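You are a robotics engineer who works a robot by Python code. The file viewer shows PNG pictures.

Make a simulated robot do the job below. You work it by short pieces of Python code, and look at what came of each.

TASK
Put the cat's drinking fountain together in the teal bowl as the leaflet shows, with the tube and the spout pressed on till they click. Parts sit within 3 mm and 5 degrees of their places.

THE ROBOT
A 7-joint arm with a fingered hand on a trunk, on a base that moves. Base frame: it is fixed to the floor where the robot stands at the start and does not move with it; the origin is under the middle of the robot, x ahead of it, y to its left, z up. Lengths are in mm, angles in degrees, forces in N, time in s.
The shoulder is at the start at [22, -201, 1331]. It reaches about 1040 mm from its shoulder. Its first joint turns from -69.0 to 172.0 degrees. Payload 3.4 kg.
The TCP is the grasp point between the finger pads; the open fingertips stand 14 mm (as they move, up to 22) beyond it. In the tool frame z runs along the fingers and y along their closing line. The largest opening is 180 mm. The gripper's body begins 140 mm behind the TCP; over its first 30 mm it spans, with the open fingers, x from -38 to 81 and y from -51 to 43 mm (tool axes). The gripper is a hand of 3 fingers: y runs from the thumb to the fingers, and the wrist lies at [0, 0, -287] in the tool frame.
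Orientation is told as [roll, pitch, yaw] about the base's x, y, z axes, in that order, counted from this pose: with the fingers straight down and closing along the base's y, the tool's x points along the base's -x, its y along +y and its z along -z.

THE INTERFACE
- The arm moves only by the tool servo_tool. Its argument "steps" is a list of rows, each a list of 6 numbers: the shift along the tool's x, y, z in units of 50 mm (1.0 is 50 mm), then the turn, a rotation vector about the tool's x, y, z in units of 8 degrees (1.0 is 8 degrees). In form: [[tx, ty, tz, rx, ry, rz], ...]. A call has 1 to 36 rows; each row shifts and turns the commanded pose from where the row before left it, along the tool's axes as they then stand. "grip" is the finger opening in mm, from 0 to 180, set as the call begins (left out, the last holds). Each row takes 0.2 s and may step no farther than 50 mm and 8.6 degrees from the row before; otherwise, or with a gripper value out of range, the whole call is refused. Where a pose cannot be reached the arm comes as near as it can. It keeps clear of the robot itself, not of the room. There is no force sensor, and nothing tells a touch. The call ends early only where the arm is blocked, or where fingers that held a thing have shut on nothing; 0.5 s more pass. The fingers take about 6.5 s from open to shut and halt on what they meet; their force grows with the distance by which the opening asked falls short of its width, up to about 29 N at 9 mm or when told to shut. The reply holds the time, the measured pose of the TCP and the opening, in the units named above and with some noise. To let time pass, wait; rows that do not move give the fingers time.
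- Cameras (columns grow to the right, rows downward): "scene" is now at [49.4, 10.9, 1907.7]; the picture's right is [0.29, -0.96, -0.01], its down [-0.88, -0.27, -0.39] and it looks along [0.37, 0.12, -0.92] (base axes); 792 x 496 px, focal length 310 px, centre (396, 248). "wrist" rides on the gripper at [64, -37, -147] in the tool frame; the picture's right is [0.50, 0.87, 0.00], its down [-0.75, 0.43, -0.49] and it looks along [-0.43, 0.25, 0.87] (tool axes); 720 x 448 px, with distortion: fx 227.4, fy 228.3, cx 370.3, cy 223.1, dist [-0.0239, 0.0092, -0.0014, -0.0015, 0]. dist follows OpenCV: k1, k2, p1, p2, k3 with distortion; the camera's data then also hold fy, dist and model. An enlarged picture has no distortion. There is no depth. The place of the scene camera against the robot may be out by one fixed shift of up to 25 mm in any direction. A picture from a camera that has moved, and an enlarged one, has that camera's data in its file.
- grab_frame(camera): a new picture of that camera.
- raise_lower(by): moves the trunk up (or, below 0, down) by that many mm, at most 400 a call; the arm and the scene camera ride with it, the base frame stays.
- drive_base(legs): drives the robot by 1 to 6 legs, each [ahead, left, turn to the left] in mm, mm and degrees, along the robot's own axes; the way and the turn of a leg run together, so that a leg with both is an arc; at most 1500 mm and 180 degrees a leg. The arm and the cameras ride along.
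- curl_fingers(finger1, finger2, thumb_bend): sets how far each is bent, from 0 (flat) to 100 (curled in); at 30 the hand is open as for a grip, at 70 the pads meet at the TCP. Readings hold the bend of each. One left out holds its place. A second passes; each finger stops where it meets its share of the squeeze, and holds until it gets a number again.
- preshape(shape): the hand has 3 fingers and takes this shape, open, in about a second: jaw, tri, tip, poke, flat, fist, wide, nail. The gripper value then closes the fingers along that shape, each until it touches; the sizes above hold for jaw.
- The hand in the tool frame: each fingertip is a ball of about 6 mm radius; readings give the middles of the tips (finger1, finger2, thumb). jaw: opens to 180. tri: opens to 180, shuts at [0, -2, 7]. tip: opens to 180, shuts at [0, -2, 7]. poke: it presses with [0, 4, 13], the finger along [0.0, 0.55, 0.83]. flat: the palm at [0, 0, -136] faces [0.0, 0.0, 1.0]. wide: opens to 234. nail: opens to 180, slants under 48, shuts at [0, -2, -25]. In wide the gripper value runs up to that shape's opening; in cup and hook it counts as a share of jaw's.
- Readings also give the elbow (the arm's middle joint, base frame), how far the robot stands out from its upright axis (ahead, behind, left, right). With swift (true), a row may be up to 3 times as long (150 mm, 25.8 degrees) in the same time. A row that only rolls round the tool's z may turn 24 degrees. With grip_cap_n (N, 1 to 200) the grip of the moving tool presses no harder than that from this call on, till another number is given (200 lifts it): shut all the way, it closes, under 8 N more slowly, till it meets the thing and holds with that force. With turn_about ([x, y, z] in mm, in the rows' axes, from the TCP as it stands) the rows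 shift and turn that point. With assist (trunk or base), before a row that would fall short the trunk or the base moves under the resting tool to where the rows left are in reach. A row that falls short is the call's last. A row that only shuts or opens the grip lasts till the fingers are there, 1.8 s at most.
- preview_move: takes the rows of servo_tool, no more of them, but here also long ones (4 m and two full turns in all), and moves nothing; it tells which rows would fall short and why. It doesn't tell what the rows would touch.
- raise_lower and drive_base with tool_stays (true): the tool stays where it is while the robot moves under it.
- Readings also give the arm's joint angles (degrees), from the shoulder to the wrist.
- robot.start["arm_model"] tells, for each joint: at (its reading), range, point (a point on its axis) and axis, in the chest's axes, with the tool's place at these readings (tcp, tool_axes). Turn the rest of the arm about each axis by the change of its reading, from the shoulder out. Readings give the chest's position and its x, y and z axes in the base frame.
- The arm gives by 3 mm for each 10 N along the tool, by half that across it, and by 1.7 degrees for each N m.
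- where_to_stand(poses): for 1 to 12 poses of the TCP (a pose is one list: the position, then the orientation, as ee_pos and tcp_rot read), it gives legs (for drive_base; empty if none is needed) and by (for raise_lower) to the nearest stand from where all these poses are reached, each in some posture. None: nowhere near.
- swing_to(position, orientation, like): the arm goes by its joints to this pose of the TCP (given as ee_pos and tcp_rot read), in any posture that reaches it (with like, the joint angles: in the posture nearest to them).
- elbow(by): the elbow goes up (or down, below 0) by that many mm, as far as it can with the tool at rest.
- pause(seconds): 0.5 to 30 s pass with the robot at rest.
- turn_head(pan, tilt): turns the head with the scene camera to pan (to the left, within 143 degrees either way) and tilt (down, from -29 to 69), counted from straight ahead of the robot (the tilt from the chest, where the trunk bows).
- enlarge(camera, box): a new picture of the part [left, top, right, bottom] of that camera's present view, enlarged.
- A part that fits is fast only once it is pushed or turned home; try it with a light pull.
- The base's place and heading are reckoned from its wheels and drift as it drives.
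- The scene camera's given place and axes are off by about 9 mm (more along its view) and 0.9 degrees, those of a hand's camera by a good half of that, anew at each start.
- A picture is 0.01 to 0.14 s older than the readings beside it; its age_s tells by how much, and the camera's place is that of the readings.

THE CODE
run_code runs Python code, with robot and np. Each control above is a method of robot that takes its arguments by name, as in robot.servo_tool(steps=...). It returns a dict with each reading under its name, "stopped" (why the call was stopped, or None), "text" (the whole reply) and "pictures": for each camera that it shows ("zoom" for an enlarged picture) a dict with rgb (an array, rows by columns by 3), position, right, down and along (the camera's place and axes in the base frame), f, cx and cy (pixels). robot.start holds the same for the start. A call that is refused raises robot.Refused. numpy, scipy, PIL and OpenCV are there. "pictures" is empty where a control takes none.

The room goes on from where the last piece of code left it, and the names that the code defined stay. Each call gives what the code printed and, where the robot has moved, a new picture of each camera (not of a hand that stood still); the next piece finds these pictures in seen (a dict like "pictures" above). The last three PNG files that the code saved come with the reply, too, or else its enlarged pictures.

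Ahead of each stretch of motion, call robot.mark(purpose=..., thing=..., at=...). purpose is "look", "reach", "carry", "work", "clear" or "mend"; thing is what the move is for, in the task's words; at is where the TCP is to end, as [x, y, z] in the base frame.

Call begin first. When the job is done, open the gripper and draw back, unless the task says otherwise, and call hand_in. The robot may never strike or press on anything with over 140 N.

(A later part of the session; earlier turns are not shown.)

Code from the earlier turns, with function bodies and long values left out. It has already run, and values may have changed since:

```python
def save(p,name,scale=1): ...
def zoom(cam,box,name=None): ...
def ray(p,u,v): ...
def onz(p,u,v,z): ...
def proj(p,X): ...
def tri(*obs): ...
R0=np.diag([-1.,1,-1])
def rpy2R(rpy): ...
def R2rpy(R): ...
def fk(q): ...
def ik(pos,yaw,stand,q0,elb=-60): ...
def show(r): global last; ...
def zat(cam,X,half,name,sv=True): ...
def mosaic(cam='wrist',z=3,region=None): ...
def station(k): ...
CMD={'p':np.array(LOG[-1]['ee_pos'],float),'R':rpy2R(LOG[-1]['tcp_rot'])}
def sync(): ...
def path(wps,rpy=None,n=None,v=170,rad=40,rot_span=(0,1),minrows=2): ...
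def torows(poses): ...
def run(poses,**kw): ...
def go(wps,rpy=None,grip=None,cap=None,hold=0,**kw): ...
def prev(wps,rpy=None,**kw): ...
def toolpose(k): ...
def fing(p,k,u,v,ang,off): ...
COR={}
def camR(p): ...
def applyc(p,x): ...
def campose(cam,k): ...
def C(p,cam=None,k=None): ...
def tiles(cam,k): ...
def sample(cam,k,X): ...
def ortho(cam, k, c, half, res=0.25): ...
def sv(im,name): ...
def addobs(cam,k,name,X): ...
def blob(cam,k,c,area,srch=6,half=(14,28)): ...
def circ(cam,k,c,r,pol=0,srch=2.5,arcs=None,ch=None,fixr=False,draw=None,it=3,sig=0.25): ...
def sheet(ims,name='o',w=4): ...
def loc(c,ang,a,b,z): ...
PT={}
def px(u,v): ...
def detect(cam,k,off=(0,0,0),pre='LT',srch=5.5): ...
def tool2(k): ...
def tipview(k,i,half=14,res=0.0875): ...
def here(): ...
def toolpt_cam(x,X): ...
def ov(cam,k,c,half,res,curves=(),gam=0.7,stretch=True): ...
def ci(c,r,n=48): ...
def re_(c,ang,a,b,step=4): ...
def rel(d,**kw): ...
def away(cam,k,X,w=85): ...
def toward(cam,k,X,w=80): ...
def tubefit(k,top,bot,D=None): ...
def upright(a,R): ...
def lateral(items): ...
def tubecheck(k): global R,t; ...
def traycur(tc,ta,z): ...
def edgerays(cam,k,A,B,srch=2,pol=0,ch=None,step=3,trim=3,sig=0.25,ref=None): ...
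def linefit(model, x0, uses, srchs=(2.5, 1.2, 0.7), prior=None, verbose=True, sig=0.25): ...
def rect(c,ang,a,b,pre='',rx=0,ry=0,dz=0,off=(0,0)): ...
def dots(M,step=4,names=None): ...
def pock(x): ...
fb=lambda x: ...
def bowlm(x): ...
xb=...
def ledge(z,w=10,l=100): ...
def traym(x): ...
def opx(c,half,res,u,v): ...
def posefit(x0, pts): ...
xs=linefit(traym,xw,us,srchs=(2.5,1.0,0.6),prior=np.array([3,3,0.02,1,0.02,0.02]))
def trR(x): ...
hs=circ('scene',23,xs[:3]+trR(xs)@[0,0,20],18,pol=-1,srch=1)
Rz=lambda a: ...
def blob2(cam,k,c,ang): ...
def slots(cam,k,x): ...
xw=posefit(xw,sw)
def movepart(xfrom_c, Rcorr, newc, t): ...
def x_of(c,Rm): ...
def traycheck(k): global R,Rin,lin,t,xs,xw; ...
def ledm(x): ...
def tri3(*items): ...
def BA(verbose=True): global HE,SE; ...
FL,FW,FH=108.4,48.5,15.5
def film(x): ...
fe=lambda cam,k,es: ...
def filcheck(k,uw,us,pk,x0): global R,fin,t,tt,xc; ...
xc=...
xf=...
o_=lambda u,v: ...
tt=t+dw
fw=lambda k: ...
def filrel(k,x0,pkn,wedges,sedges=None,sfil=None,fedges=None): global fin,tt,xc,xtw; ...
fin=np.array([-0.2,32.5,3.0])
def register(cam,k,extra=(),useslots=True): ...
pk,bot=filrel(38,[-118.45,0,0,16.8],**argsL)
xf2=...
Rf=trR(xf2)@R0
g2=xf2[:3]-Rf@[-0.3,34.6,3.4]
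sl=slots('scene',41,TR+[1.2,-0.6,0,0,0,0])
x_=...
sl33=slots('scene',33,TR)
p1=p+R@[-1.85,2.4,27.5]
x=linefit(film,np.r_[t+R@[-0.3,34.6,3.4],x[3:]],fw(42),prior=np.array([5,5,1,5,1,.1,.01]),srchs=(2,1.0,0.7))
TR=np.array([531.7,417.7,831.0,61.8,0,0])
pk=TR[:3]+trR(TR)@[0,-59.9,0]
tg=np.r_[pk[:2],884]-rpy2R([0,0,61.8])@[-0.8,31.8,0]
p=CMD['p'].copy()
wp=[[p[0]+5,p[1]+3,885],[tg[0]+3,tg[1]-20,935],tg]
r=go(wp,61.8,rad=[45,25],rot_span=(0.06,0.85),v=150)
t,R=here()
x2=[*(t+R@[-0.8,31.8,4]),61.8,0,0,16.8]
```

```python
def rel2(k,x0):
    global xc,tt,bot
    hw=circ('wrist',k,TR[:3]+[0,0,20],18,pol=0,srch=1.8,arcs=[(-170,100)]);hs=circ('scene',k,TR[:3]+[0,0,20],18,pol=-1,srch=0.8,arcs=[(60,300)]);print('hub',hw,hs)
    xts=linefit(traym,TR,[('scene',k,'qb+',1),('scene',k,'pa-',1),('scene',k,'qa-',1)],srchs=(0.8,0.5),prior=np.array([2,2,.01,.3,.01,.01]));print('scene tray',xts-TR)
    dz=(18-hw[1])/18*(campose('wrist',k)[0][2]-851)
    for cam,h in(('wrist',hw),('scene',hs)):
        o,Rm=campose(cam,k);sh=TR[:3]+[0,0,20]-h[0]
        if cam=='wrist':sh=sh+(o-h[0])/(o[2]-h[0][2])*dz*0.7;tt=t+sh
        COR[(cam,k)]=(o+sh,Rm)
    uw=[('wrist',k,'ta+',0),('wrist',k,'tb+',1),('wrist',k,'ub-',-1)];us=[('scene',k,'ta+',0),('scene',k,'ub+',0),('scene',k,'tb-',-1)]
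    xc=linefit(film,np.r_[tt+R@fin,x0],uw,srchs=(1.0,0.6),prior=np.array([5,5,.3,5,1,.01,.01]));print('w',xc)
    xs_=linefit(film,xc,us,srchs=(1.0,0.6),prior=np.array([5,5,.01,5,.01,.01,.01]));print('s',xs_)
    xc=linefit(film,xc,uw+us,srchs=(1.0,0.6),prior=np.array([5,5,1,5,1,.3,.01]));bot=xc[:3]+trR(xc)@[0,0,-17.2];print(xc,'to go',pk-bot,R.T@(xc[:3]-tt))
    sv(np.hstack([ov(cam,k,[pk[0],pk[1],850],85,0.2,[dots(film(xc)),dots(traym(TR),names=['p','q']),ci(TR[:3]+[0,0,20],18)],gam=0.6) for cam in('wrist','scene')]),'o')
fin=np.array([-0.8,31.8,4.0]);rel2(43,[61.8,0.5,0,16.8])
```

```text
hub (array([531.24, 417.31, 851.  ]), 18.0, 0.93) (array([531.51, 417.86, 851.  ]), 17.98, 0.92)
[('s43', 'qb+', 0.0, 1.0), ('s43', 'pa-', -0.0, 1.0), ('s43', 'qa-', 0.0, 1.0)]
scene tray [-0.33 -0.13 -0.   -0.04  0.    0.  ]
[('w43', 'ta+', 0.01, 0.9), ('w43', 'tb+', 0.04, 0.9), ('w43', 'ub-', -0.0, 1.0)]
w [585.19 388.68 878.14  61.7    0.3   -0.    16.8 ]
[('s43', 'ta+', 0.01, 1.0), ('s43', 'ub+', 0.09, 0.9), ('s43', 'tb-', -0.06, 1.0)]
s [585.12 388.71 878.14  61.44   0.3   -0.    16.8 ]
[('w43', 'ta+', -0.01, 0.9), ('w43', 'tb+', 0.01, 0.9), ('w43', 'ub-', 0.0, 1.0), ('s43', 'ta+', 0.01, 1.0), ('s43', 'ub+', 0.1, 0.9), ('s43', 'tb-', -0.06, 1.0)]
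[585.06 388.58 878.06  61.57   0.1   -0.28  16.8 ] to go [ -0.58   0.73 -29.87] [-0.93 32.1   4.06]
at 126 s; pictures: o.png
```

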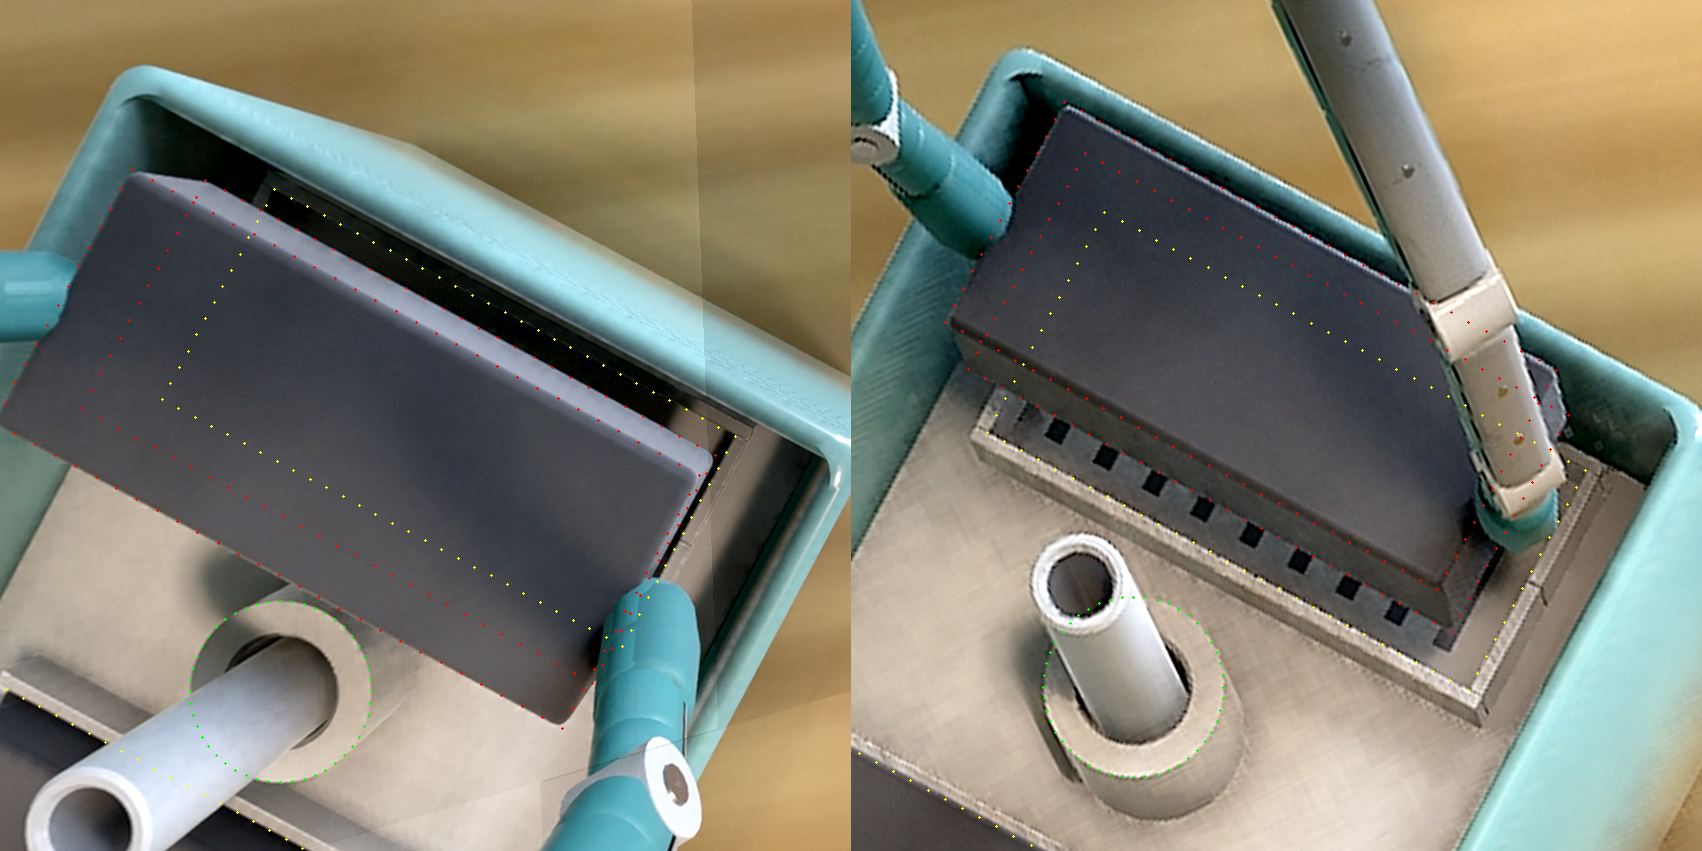

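```python
fin=R.T@(xc[:3]-tt)
p1,R1=movepart(bot,Rz(0.15),bot+[-0.65,0.6,-8],tt)
r=go([p1,p1+[0,0,-18.2]],R2rpy(R1),n=7,rad=2,rot_span=(0,0.3))
t,R=here();print(t,R2rpy(R))
station(44);mosaic(region=(250,40,660,400));zat('wrist',t+R@[0,34,15],75,'nf',0);zat('scene',[555,415,855],120,'bowl',0)
rel2(44,[61.8,0.2,0,16.8])
```

```text
{'stopped': None, 'clock': 127.7, 'ee_pos': [609.7, 374.1, 855.4], 'tcp_rot': [-0.4, 0.0, 61.7], 'opening': 119.7, 'fingertips': [[58.2, 33.5, 7.5], [-58.2, 32.8, 7.2], [-0.4, -64.7, 8.3]], 'joint angles': [90.6, 3.7, -87.0, 76.9, 84.1, -91.7, -69.7], 'elbow': [455.0, 39.9, 1138.1], 'robot x, y, heading': [-3.2, 162.2, 9.0], 'chest position': [32.4, 165.2, 1170.3]}
cmd [611.53 374.33 857.8 ] [ 0.    0.   61.95] err [-1.83 -0.23 -2.4 ]
[612.32 373.95 856.85] [-0.47 -0.09 61.69]
hub (array([531.28, 418.89, 851.  ]), 18.1, 0.93) (array([530.58, 418.23, 851.  ]), 17.99, 0.95)
[('s44', 'qb+', -0.01, 1.0), ('s44', 'pa-', 0.01, 1.0), ('s44', 'qa-', -0.04, 1.0)]
scene tray [ 0.27 -0.51  0.   -0.16 -0.   -0.  ]
[('w44', 'ta+', -0.01, 1.0), ('w44', 'tb+', 0.02, 1.0), ('w44', 'ub-', -0.11, 1.0)]
w [585.28 388.5  852.91  61.39   1.57  -0.    16.8 ]
[('s44', 'ta+', -0.04, 0.9), ('s44', 'ub+', 0.01, 1.0), ('s44', 'tb-', -0.28, 0.4)]
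s [584.81 388.68 852.91  61.75   1.57  -0.    16.8 ]
[('w44', 'ta+', -0.03, 0.6), ('w44', 'tb+', 0.01, 1.0), ('w44', 'ub-', -0.43, 0.1), ('s44', 'ta+', -0.01, 1.0), ('s44', 'ub+', 0.02, 1.0), ('s44', 'tb-', -0.22, 0.7)]
[584.91 388.92 852.54  61.61   0.45   0.3   16.8 ] to go [-0.26  0.49 -4.34] [-0.78 31.71  3.46]
at 128 s; pictures: scene, wrist, o.png
```

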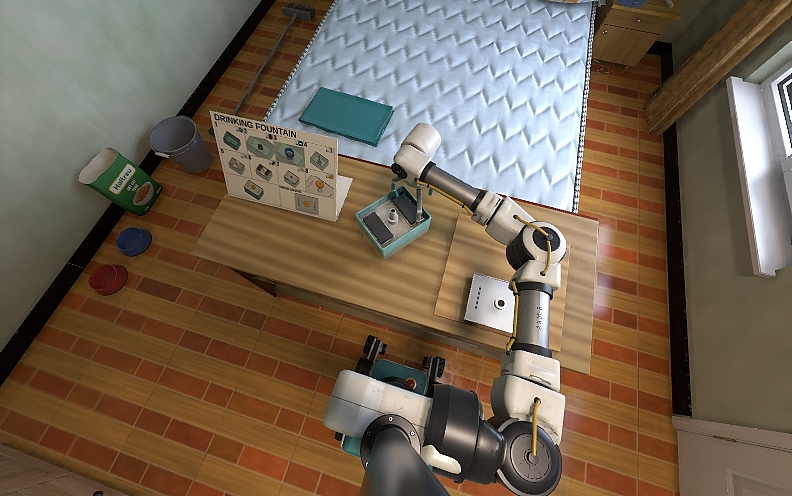

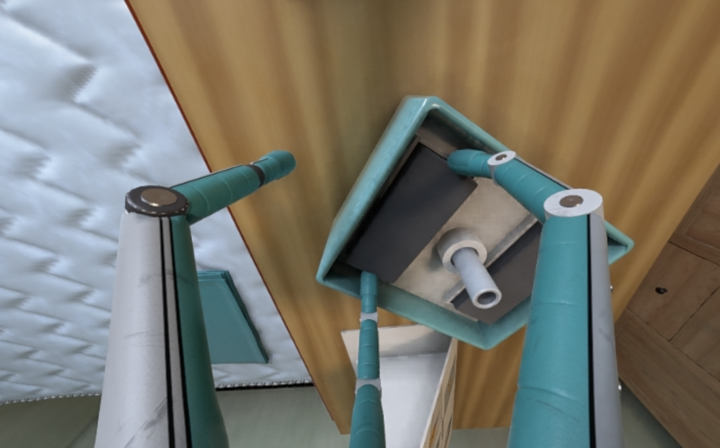

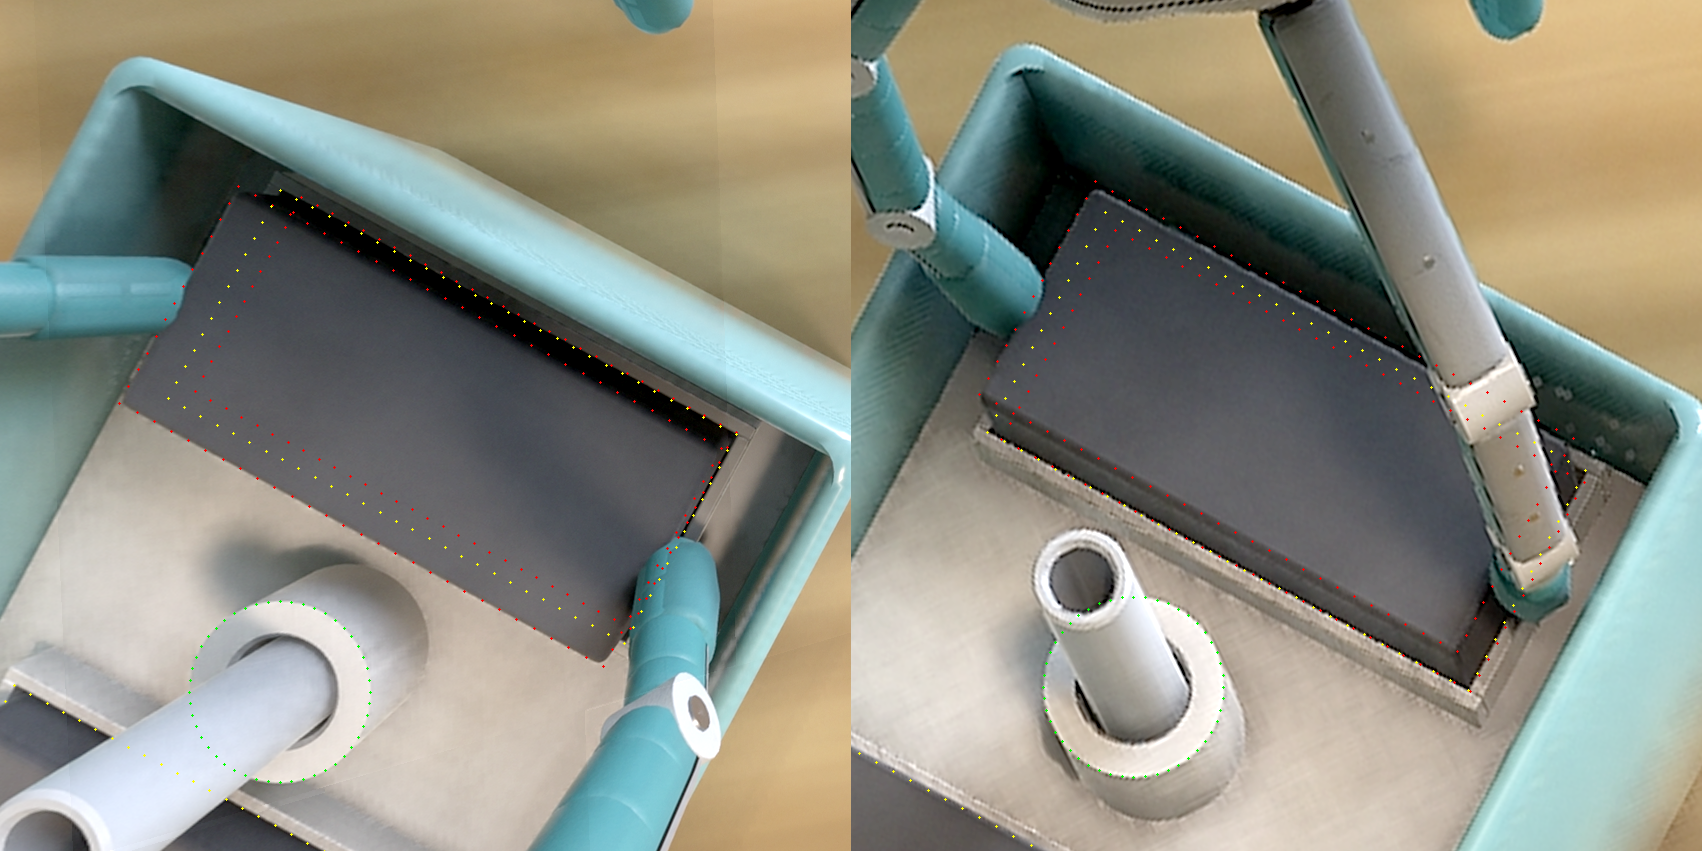

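```python
p=CMD['p'].copy();d=np.array([np.cos(np.radians(28.2)),-np.sin(np.radians(28.2)),0])*3.2
robot.mark(purpose='clear',thing='second filter',at=[float(v) for v in p+d])
r=go([p+d],n=2,hold=11,grip=139)
t,R=here();station(45);zat('wrist',t+R@[0,34,15],75,'nf');zat('scene',[555,415,855],120,'bowl');mosaic(region=(250,40,660,400))
print(circ('scene',45,TR[:3]+[-1,0.5,20],18,pol=-1,srch=1.5,arcs=[(60,300)]))
def lidm(x): return {**rect(x[:3],x[3],x[4],x[5],'o')}
sv(np.hstack([ov(cam,k,[434.8,-9.4,780],(100,120),0.3,[dots(lidm([434.8,-9.4,780,9.45,157,199])),ci([434.8,-9.4,795],18)],gam=1) for cam,k in[('scene',41),('wrist',1)]]),'o')
```

```text
{'stopped': None, 'clock': 131.0, 'ee_pos': [612.7, 373.4, 854.9], 'tcp_rot': [-0.4, 0.0, 61.7], 'opening': 139.8, 'fingertips': [[65.0, 38.0, 8.7], [-63.8, 37.5, 6.6], [1.1, -76.0, 8.2]], 'joint angles': [90.6, 3.7, -87.0, 76.4, 84.1, -91.7, -70.3], 'elbow': [456.1, 37.1, 1140.3], 'robot x, y, heading': [-3.2, 162.1, 9.0], 'chest position': [32.3, 165.0, 1170.3]}
cmd [614.35 372.82 857.8 ] [ 0.    0.   61.95] err [-1.65  0.58 -2.9 ]
(array([529.8 , 418.87, 851.  ]), 18.0, 0.95)
at 131 s; pictures: scene, wrist, w45_nf.png, s45_bowl.png, o.png
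```

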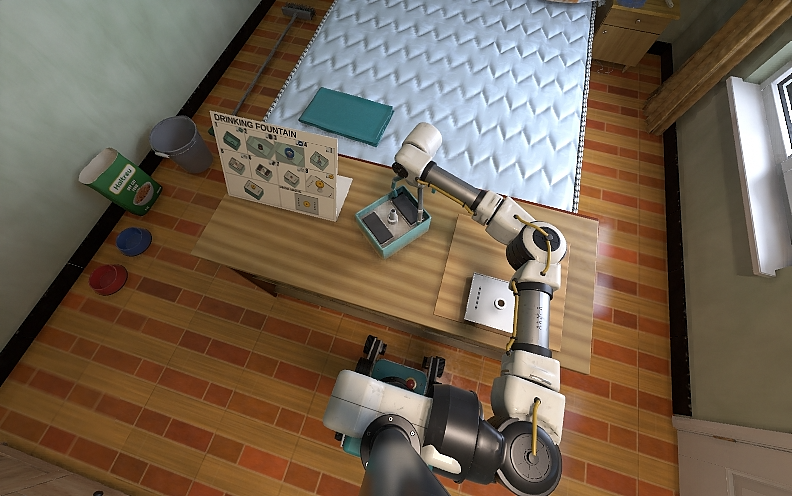

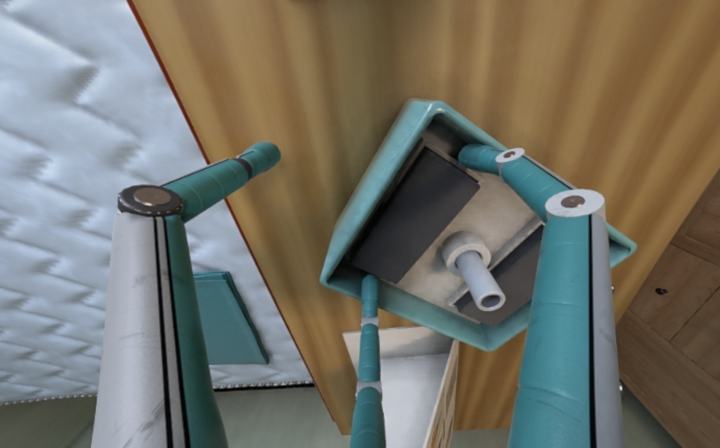

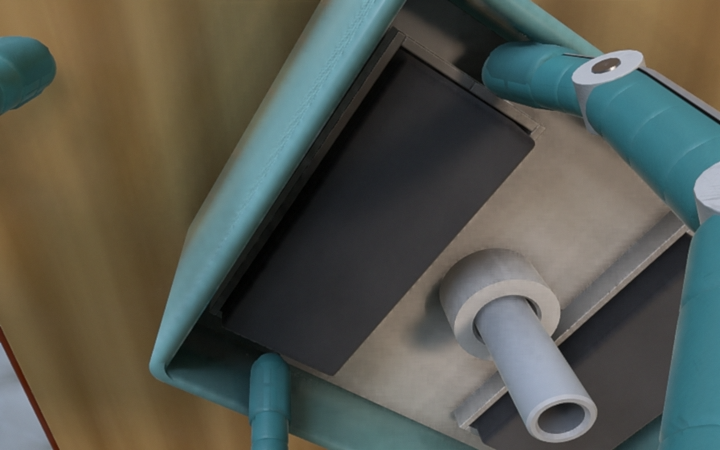

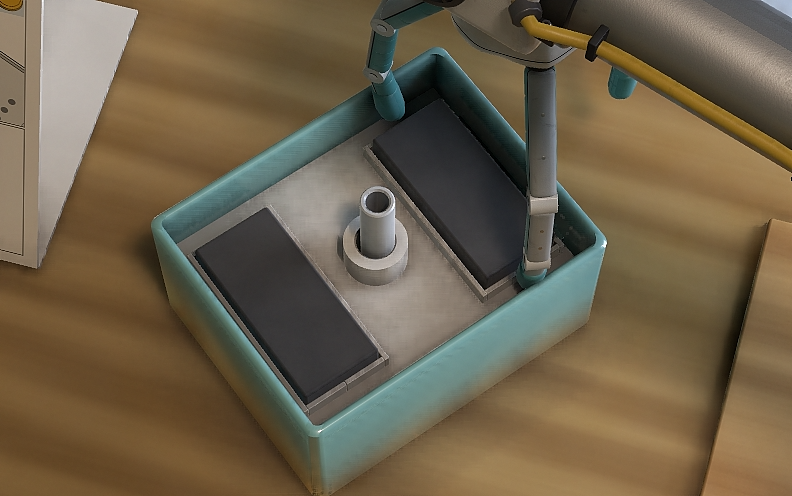

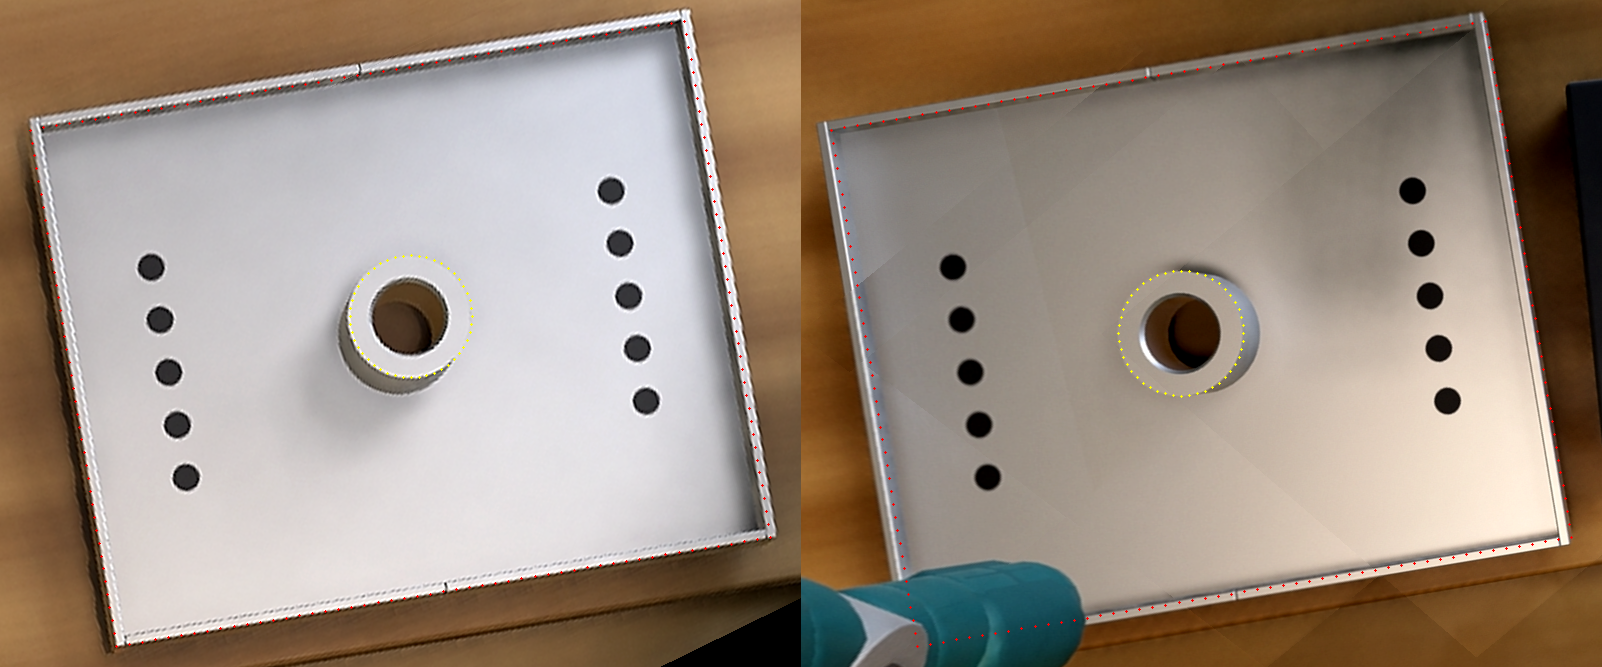

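```python
CMD['p']=CMD['p']+[-1.0,0.3,-1.5]
GC=np.array([-0.6,2.4,0])
tg=np.array([434.8,-9.3,822])-rpy2R([0,0,39.4])@GC
p=CMD['p'].copy();wp=[[p[0],p[1],945],[tg[0]+5,tg[1]+10,905],tg]
prev(wp,39.4,rad=[35,50],rot_span=(0.2,0.9))
robot.mark(purpose='reach',thing='lid',at=[float(tg[0]),float(tg[1]),795.5])
r=go(wp,39.4,rad=[35,50],rot_span=(0.2,0.9),v=165,grip=50)
t,R=here();print(t,R2rpy(R))
station(46);mosaic();zat('wrist',[434.8,-9.3,790],45,'hub');zat('scene',[545,425,850],120,'bowl');zat('scene',[531,417,865],50,'tube',0);mosaic('scene',5,(330,170,600,345))
detect('wrist',46);detect('scene',46)
c=circ('wrist',46,[434.8,-9.3,795],18,pol=0,srch=2.5);print(c,R.T@(c[0]-t))
print('hub',circ('scene',46,[530,418.6,851],18,pol=-1,srch=1.2,arcs=[(60,300)]));X=[530.4,417.8,896];print('tube',circ('scene',46,X,9.2,pol=-1,srch=1.5,arcs=away('scene',46,X)))
for k in (2,46):print(linefit(bowlm,xb,[('scene',k,'o'+e,1,[1,-0.5,-0.5]) for e in ['a+','b+']],srchs=(3,1.2,0.7),prior=np.array([5,5,2,.01,.01,.01,.01])))
TRn=np.array([529.9,418.7,831,61.8,0,0])
sv(ov('scene',46,[530,418,848],125,0.28,[dots(rect(loc(TRn,61.8,0,s*59.9,848.2),61.8,FL,FW)) for s in(1,-1)],gam=0.6),'o')
```

```text
every row is in reach
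fingertips at the last pose, as now bent (base frame): [[362.0, -24.0, 813.0], [462.0, 58.0, 814.0], [484.0, -71.0, 814.0]]
{'stopped': None, 'clock': 135.7, 'ee_pos': [435.4, -11.1, 821.2], 'tcp_rot': [-0.3, -0.2, 39.6], 'opening': 49.5, 'fingertips': [[27.2, 14.9, 5.9], [-27.5, 15.9, 7.8], [-0.5, -31.1, 6.9]], 'joint angles': [81.5, 69.2, -87.0, 143.5, 78.6, -88.2, -46.3], 'elbow': [292.8, -348.9, 1133.0], 'robot x, y, heading': [-3.2, 162.1, 9.0], 'chest position': [30.2, 161.0, 1170.9]}
cmd [435.86 -11.54 822.  ] [ 0.   0.  39.4] err [-0.46  0.44 -0.8 ]
[436.33 -12.25 823.45] [-0.2  -0.22 39.67]
wrist 46 ['L00', 'L01', 'L02', 'L03', 'L04', 'L10', 'L11', 'L12', 'L13']
scene 46 ['L00', 'L01', 'L10', 'L11', 'L12', 'L13', 'L14']
(array([435.26,  -9.03, 795.  ]), 17.99, 0.94) [-1.12  3.26 28.45]
hub (array([529.76, 418.83, 851.  ]), 18.01, 0.94)
tube (array([530.21, 417.25, 896.  ]), 9.11, 1.0)
[('s2', 'oa+', 0.0, 1.0), ('s2', 'ob+', 0.0, 1.0)]
[531.32 419.37 -28.15 861.42 198.97 152.88   4.5 ]
[('s46', 'oa+', -0.0, 1.0), ('s46', 'ob+', -0.0, 1.0)]
[531.2  419.43 -28.13 861.42 198.97 152.88   4.5 ]
at 136 s; pictures: scene, wrist, w46_hub.png, s46_bowl.png, o.png
```

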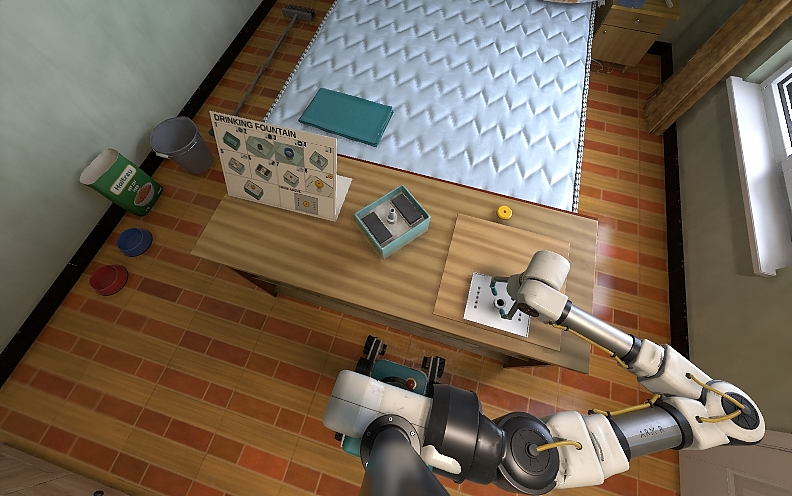

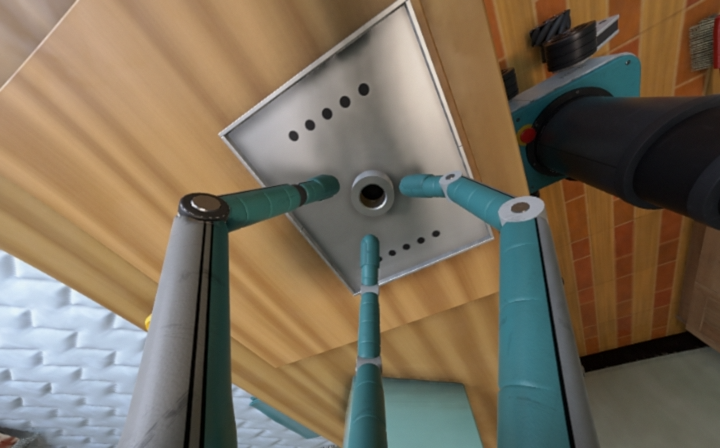

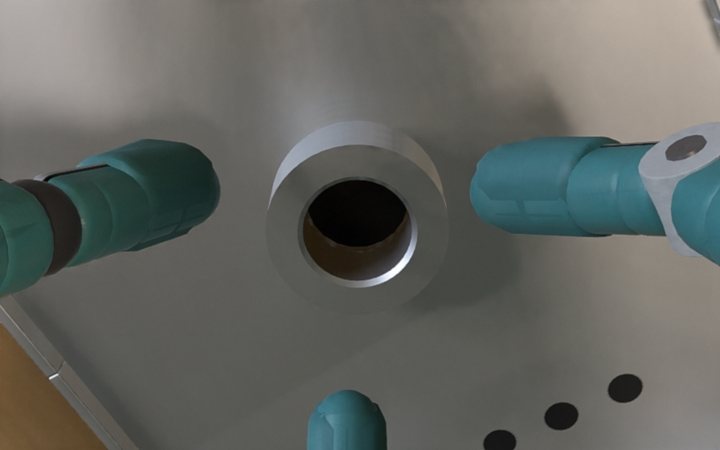

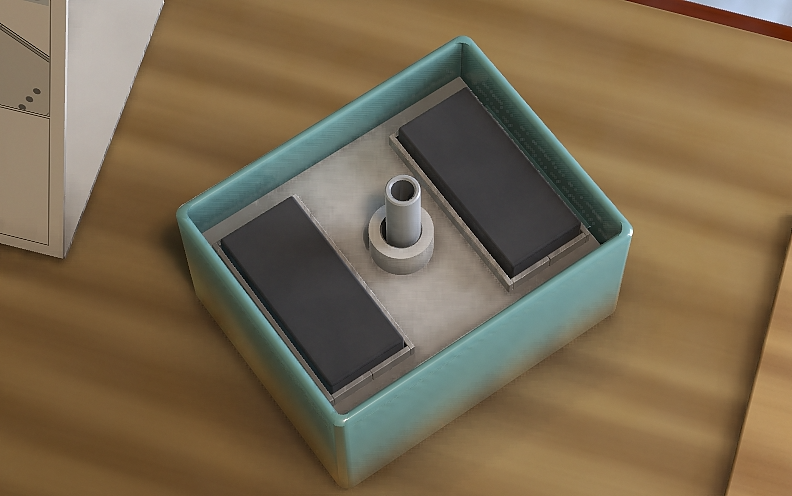

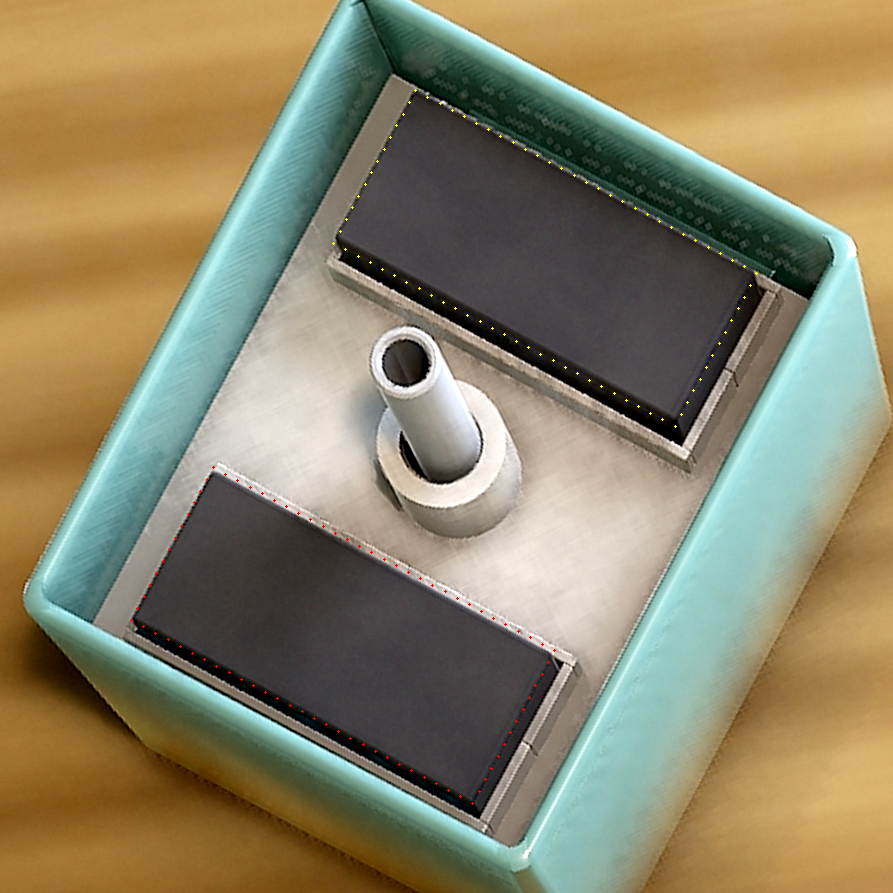

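```python
seat=PT['seat'];print(seat)
h45=circ('wrist',45,[529.8,419.8,851],18,pol=0,srch=1.8,arcs=[(-170,100)]);print(h45)
sl=TRn.copy()
xL=linefit(film,np.r_[loc(TRn,61.8,0,60.7,848.2),61.8,0,0,16.8],[('scene',46,'ta+',1),('scene',46,'tb-',1)],srchs=(1.2,0.6),prior=np.array([5,5,.01,2,.01,.01,.01]))
xR=linefit(film,np.r_[loc(TRn,61.8,0,-59.9,848.2),61.8,0,0,16.8],[('scene',46,'ta+',1),('scene',46,'tb-',0)],srchs=(1.2,0.6),prior=np.array([5,5,.01,2,.01,.01,.01]))
xT=linefit(traym,TRn,[('scene',46,'qb+',1),('scene',46,'pa-',1),('scene',46,'qa-',1)],srchs=(0.8,0.5),prior=np.array([2,2,.01,1,.01,.01]))
for nm,x_,b in [('left',xL,59.9),('right',xR,-59.9),('tray',xT,0)]:print(nm,Rz(-61.85)@(x_[:3]-[530.8,417.66,0])-[0,b,0],x_[3])
sv(np.hstack([ov('wrist',45,[505,432,845],95,0.22,gam=0.6),ov('wrist',40,[505,432,845],95,0.22,gam=0.5)]),'o')
```

```text
[530.87 417.62 774.73]
(array([530.25, 420.11, 851.  ]), 18.13, 0.93)
[('s46', 'ta+', 0.02, 1.0), ('s46', 'tb-', 0.0, 1.0)]
[('s46', 'ta+', -0.01, 1.0), ('s46', 'tb-', -0.01, 1.0)]
[('s46', 'qb+', 0.0, 1.0), ('s46', 'pa-', -0.0, 1.0), ('s46', 'qa-', -0.01, 1.0)]
left [  0.66   2.12 848.2 ] 61.51372445141052
right [  0.94   1.36 848.2 ] 61.539070187321144
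tray [  0.28   1.48 831.  ] 61.467754738608356
at 136 s; pictures: o.png
```

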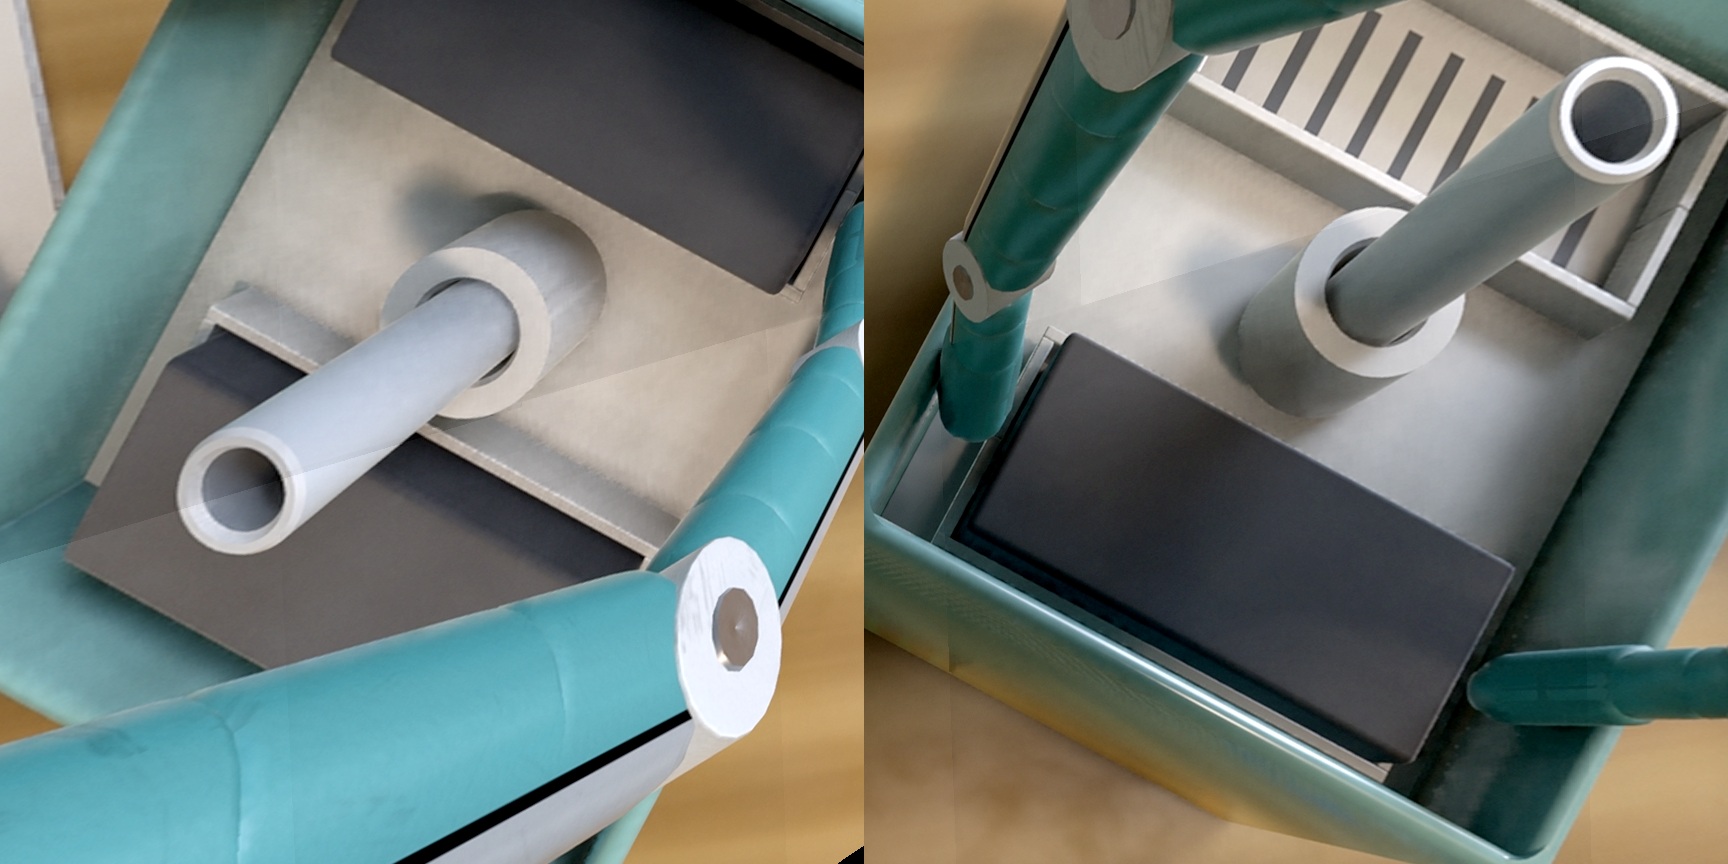

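```python
p=CMD['p'].copy()
r=go([p+R@[-0.5,0.8,0]+[0,0,-28]],n=5)
r=robot.servo_tool(steps=[[0]*6],grip=0,grip_cap_n=16);show(r)
t,R=here();print(t,R2rpy(R))
station(47);mosaic(region=(150,0,570,360));zat('wrist',[434.8,-9.3,790],45,'hub')
c=circ('wrist',47,t+R@[-0.6,2.4,0.5],18,pol=0,srch=1.8);print(c,R.T@(c[0]-t))
Lc=np.mean([PT['L%d%d'%(j,i)] for j in range(2) for i in range(5)],0);dv=np.mean([PT['L1%d'%i]-PT['L0%d'%i] for i in range(5)],0);La=np.degrees(np.arctan2(dv[1],dv[0]))-90;print(Lc,La,PT['lhub'])
LL=[Rz(-La)@(PT['L%d%d'%(j,i)]-Lc) for j in range(2) for i in range(5)]
def holes(cam,k,x):
    out=[]
    for l in LL:
        b=blob(cam,k,x[:3]+trR(x)@l,52,6,(14,14))
        if b and b[2][0]/b[2][1]>0.9:out.append((cam,k,b[0],l))
    print(cam,k,len(out));return out
xl=posefit(np.r_[Lc,La,0,0],holes('wrist',47,np.r_[Lc,La,0,0])+[('wrist',47,c[0],np.array([0,0,15.2]))]);print(xl)
lin=R.T@(xl[:3]-t);Rin=R.T@trR(xl);print(lin)
```

```text
{'stopped': None, 'clock': 137.2, 'ee_pos': [436.9, -10.6, 793.5], 'tcp_rot': [-0.3, -0.2, 39.6], 'opening': 49.5, 'fingertips': [[27.2, 14.9, 5.9], [-27.5, 15.9, 7.8], [-0.5, -31.1, 6.9]], 'joint angles': [78.0, 68.5, -89.1, 142.1, 73.6, -86.0, -46.4], 'elbow': [295.6, -346.6, 1115.4], 'robot x, y, heading': [-3.2, 162.2, 9.0], 'chest position': [30.2, 161.0, 1170.9]}
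cmd [435.73 -10.6  794.  ] [ 0.   0.  39.4] err [ 1.17  0.   -0.5 ]
{'stopped': None, 'clock': 138.7, 'ee_pos': [436.7, -10.8, 793.1], 'tcp_rot': [-0.3, -0.2, 39.6], 'opening': 30.5, 'fingertips': [[21.1, 10.7, 6.1], [-18.6, 10.1, 6.9], [0.3, -18.3, 6.8]], 'joint angles': [78.0, 68.5, -89.1, 142.1, 73.5, -85.9, -46.4], 'elbow': [295.6, -346.6, 1115.4], 'robot x, y, heading': [-3.2, 162.2, 9.0], 'chest position': [30.3, 161.0, 1170.8]}
[436.56 -11.38 793.83] [-0.22 -0.29 39.63]
(array([434.8 ,  -8.21, 793.32]), 18.18, 0.97) [-0.66  3.57  0.5 ]
[434.71  -8.94 779.76] 9.4353052546263 [434.85  -9.4  793.55]
wrist 47 9
res 0.05
[434.5   -9.07 780.06   9.34   0.06  -0.14]
[ 0.18  3.15 13.76]
at 139 s; pictures: scene, wrist, w47_hub.png
```

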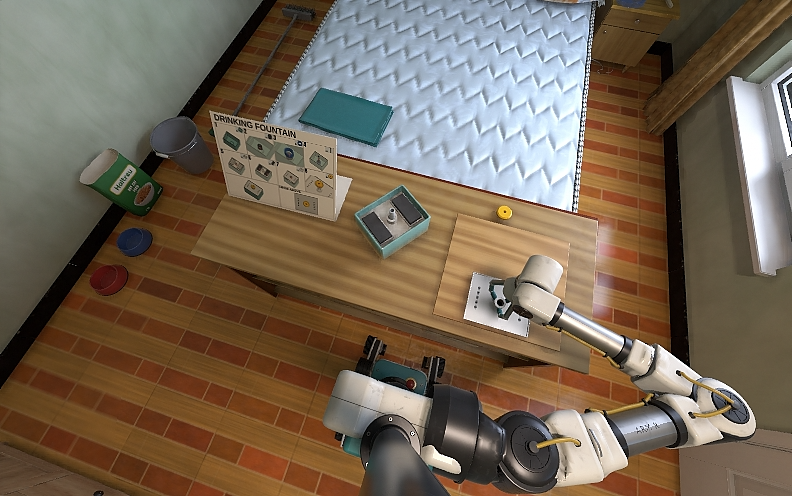

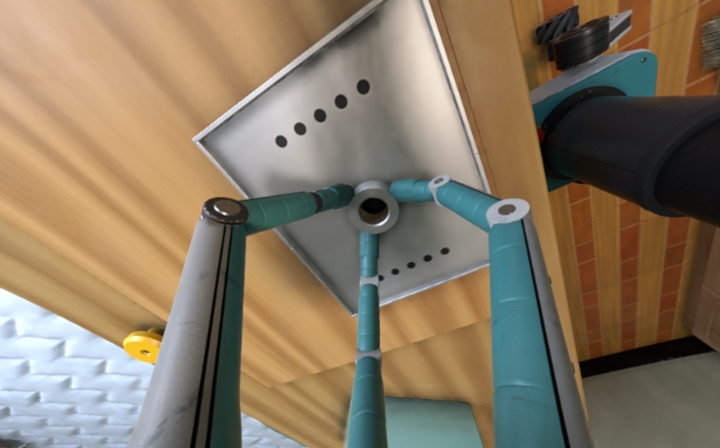

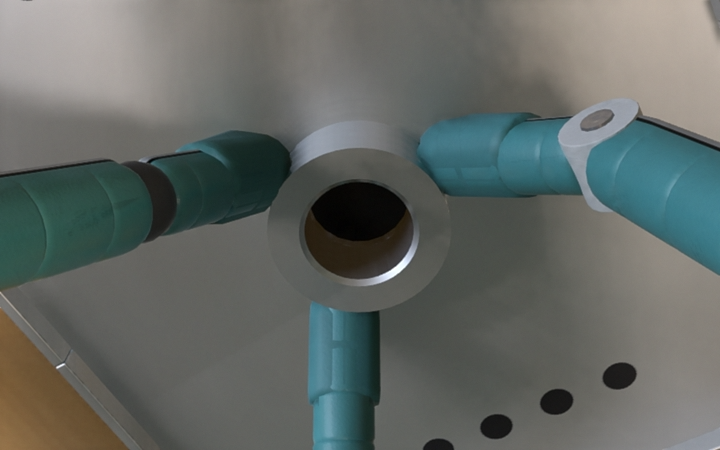

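```python
tg=np.array([530.5,417.4,930])-rpy2R([0,0,92.2])@[0.1,3.0,0]+[-1,-1,0]
p=CMD['p'].copy();wp=[[p[0]+8,p[1]+6,835],[p[0]+45,p[1]+90,940],[tg[0]-3,tg[1]-20,958],tg]
prev(wp,92.2,rad=[20,60,20],rot_span=(0.08,0.85))
```

```text
every row is in reach
fingertips at the last pose, as now bent (base frame): [[523.0, 395.0, 922.0], [522.0, 435.0, 921.0], [552.0, 417.0, 922.0]]
at 139 s; pictures: scene, wrist
```

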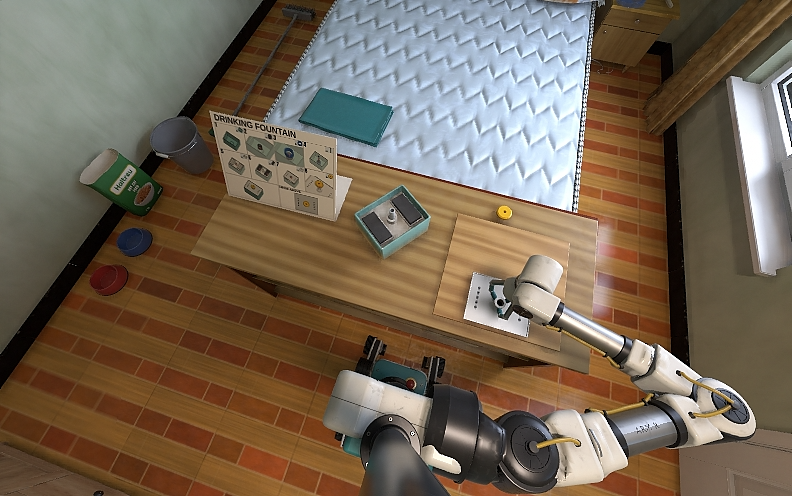

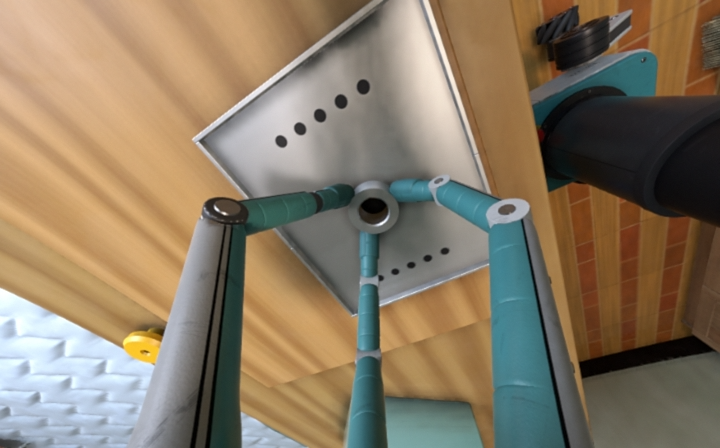

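```python
robot.mark(purpose='carry',thing='lid',at=[float(tg[0]),float(tg[1]),879])
r=go(wp,92.2,rad=[20,60,20],rot_span=(0.08,0.85),v=140)
def lidcheck(k):
    global t,R,xw,xs,lin,Rin,c,hs
    t,R=here();print(t,R2rpy(R))
    station(k);mosaic(region=(150,0,570,360));zat('wrist',t+R@[0,0,8],30,'hub');zat('scene',[545,425,t[2]-45],140,'bowl');mosaic('scene',6,(330,150,470,280));zat('scene',PT['spout'],30,'spout',0)
    x0=x_of(t+R@lin,R@Rin)
    c=circ('wrist',k,x0[:3]+trR(x0)@[0,0,15.2],18,pol=0,srch=1.8);print(c)
    xw=posefit(x0,holes('wrist',k,x0)+[('wrist',k,c[0],np.array([0,0,15.2]))]);print('wrist',xw)
    hs=circ('scene',k,c[0],18,pol=-1,srch=2.5);print(hs)
    xs=posefit(x0,holes('scene',k,xw)+[('scene',k,hs[0],np.array([0,0,15.2]))]);print('scene',xs)
    lin=R.T@(xw[:3]-t);Rin=R.T@trR(xw);print('in hand',lin)
    print('spout',circ('scene',k,PT['spout'],23.0,pol=0,srch=1.2),PT['spout'])
lidcheck(48)
sv(ov('wrist',48,[530.5,417.4,896],20,0.05,[ci([530.5,417.4,896],9.4),ci([530.5,417.4,895.5],6.35),ci(xw[:3]+trR(xw)@[0,0,-2],11)],gam=0.6),'o')
```

```text
{'stopped': None, 'clock': 143.2, 'ee_pos': [533.7, 416.9, 929.8], 'tcp_rot': [-0.3, 0.1, 92.0], 'opening': 30.6, 'fingertips': [[19.0, 12.9, 6.6], [-19.5, 11.7, 7.4], [0.0, -16.8, 6.4]], 'joint angles': [95.8, 0.6, -83.1, 85.7, 89.4, -97.0, -88.0], 'elbow': [453.7, 57.6, 1176.6], 'robot x, y, heading': [-3.2, 162.1, 9.0], 'chest position': [32.1, 165.9, 1170.4]}
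cmd [532.49 416.62 930.  ] [ 0.   0.  92.2] err [ 1.21  0.28 -0.2 ]
[534.74 416.4  931.14] [-0.34  0.08 92.02]
(array([529.91, 416.19, 932.57]), 17.98, 0.61)
wrist 48 9
res 0.32
wrist [530.29 416.49 916.78  60.03  -3.28  -1.2 ]
(array([528.01, 415.81, 932.57]), 18.37, 0.59)
scene 48 10
res 0.18
scene [530.39 416.39 915.12  59.95  -3.76  -1.28]
in hand [-0.27  4.54 14.33]
spout (array([758.49,  82.02, 784.  ]), 22.89, 0.32) [758.4   81.74 784.  ]
at 143 s; pictures: scene, wrist, w48_hub.png, s48_bowl.png, o.png
```

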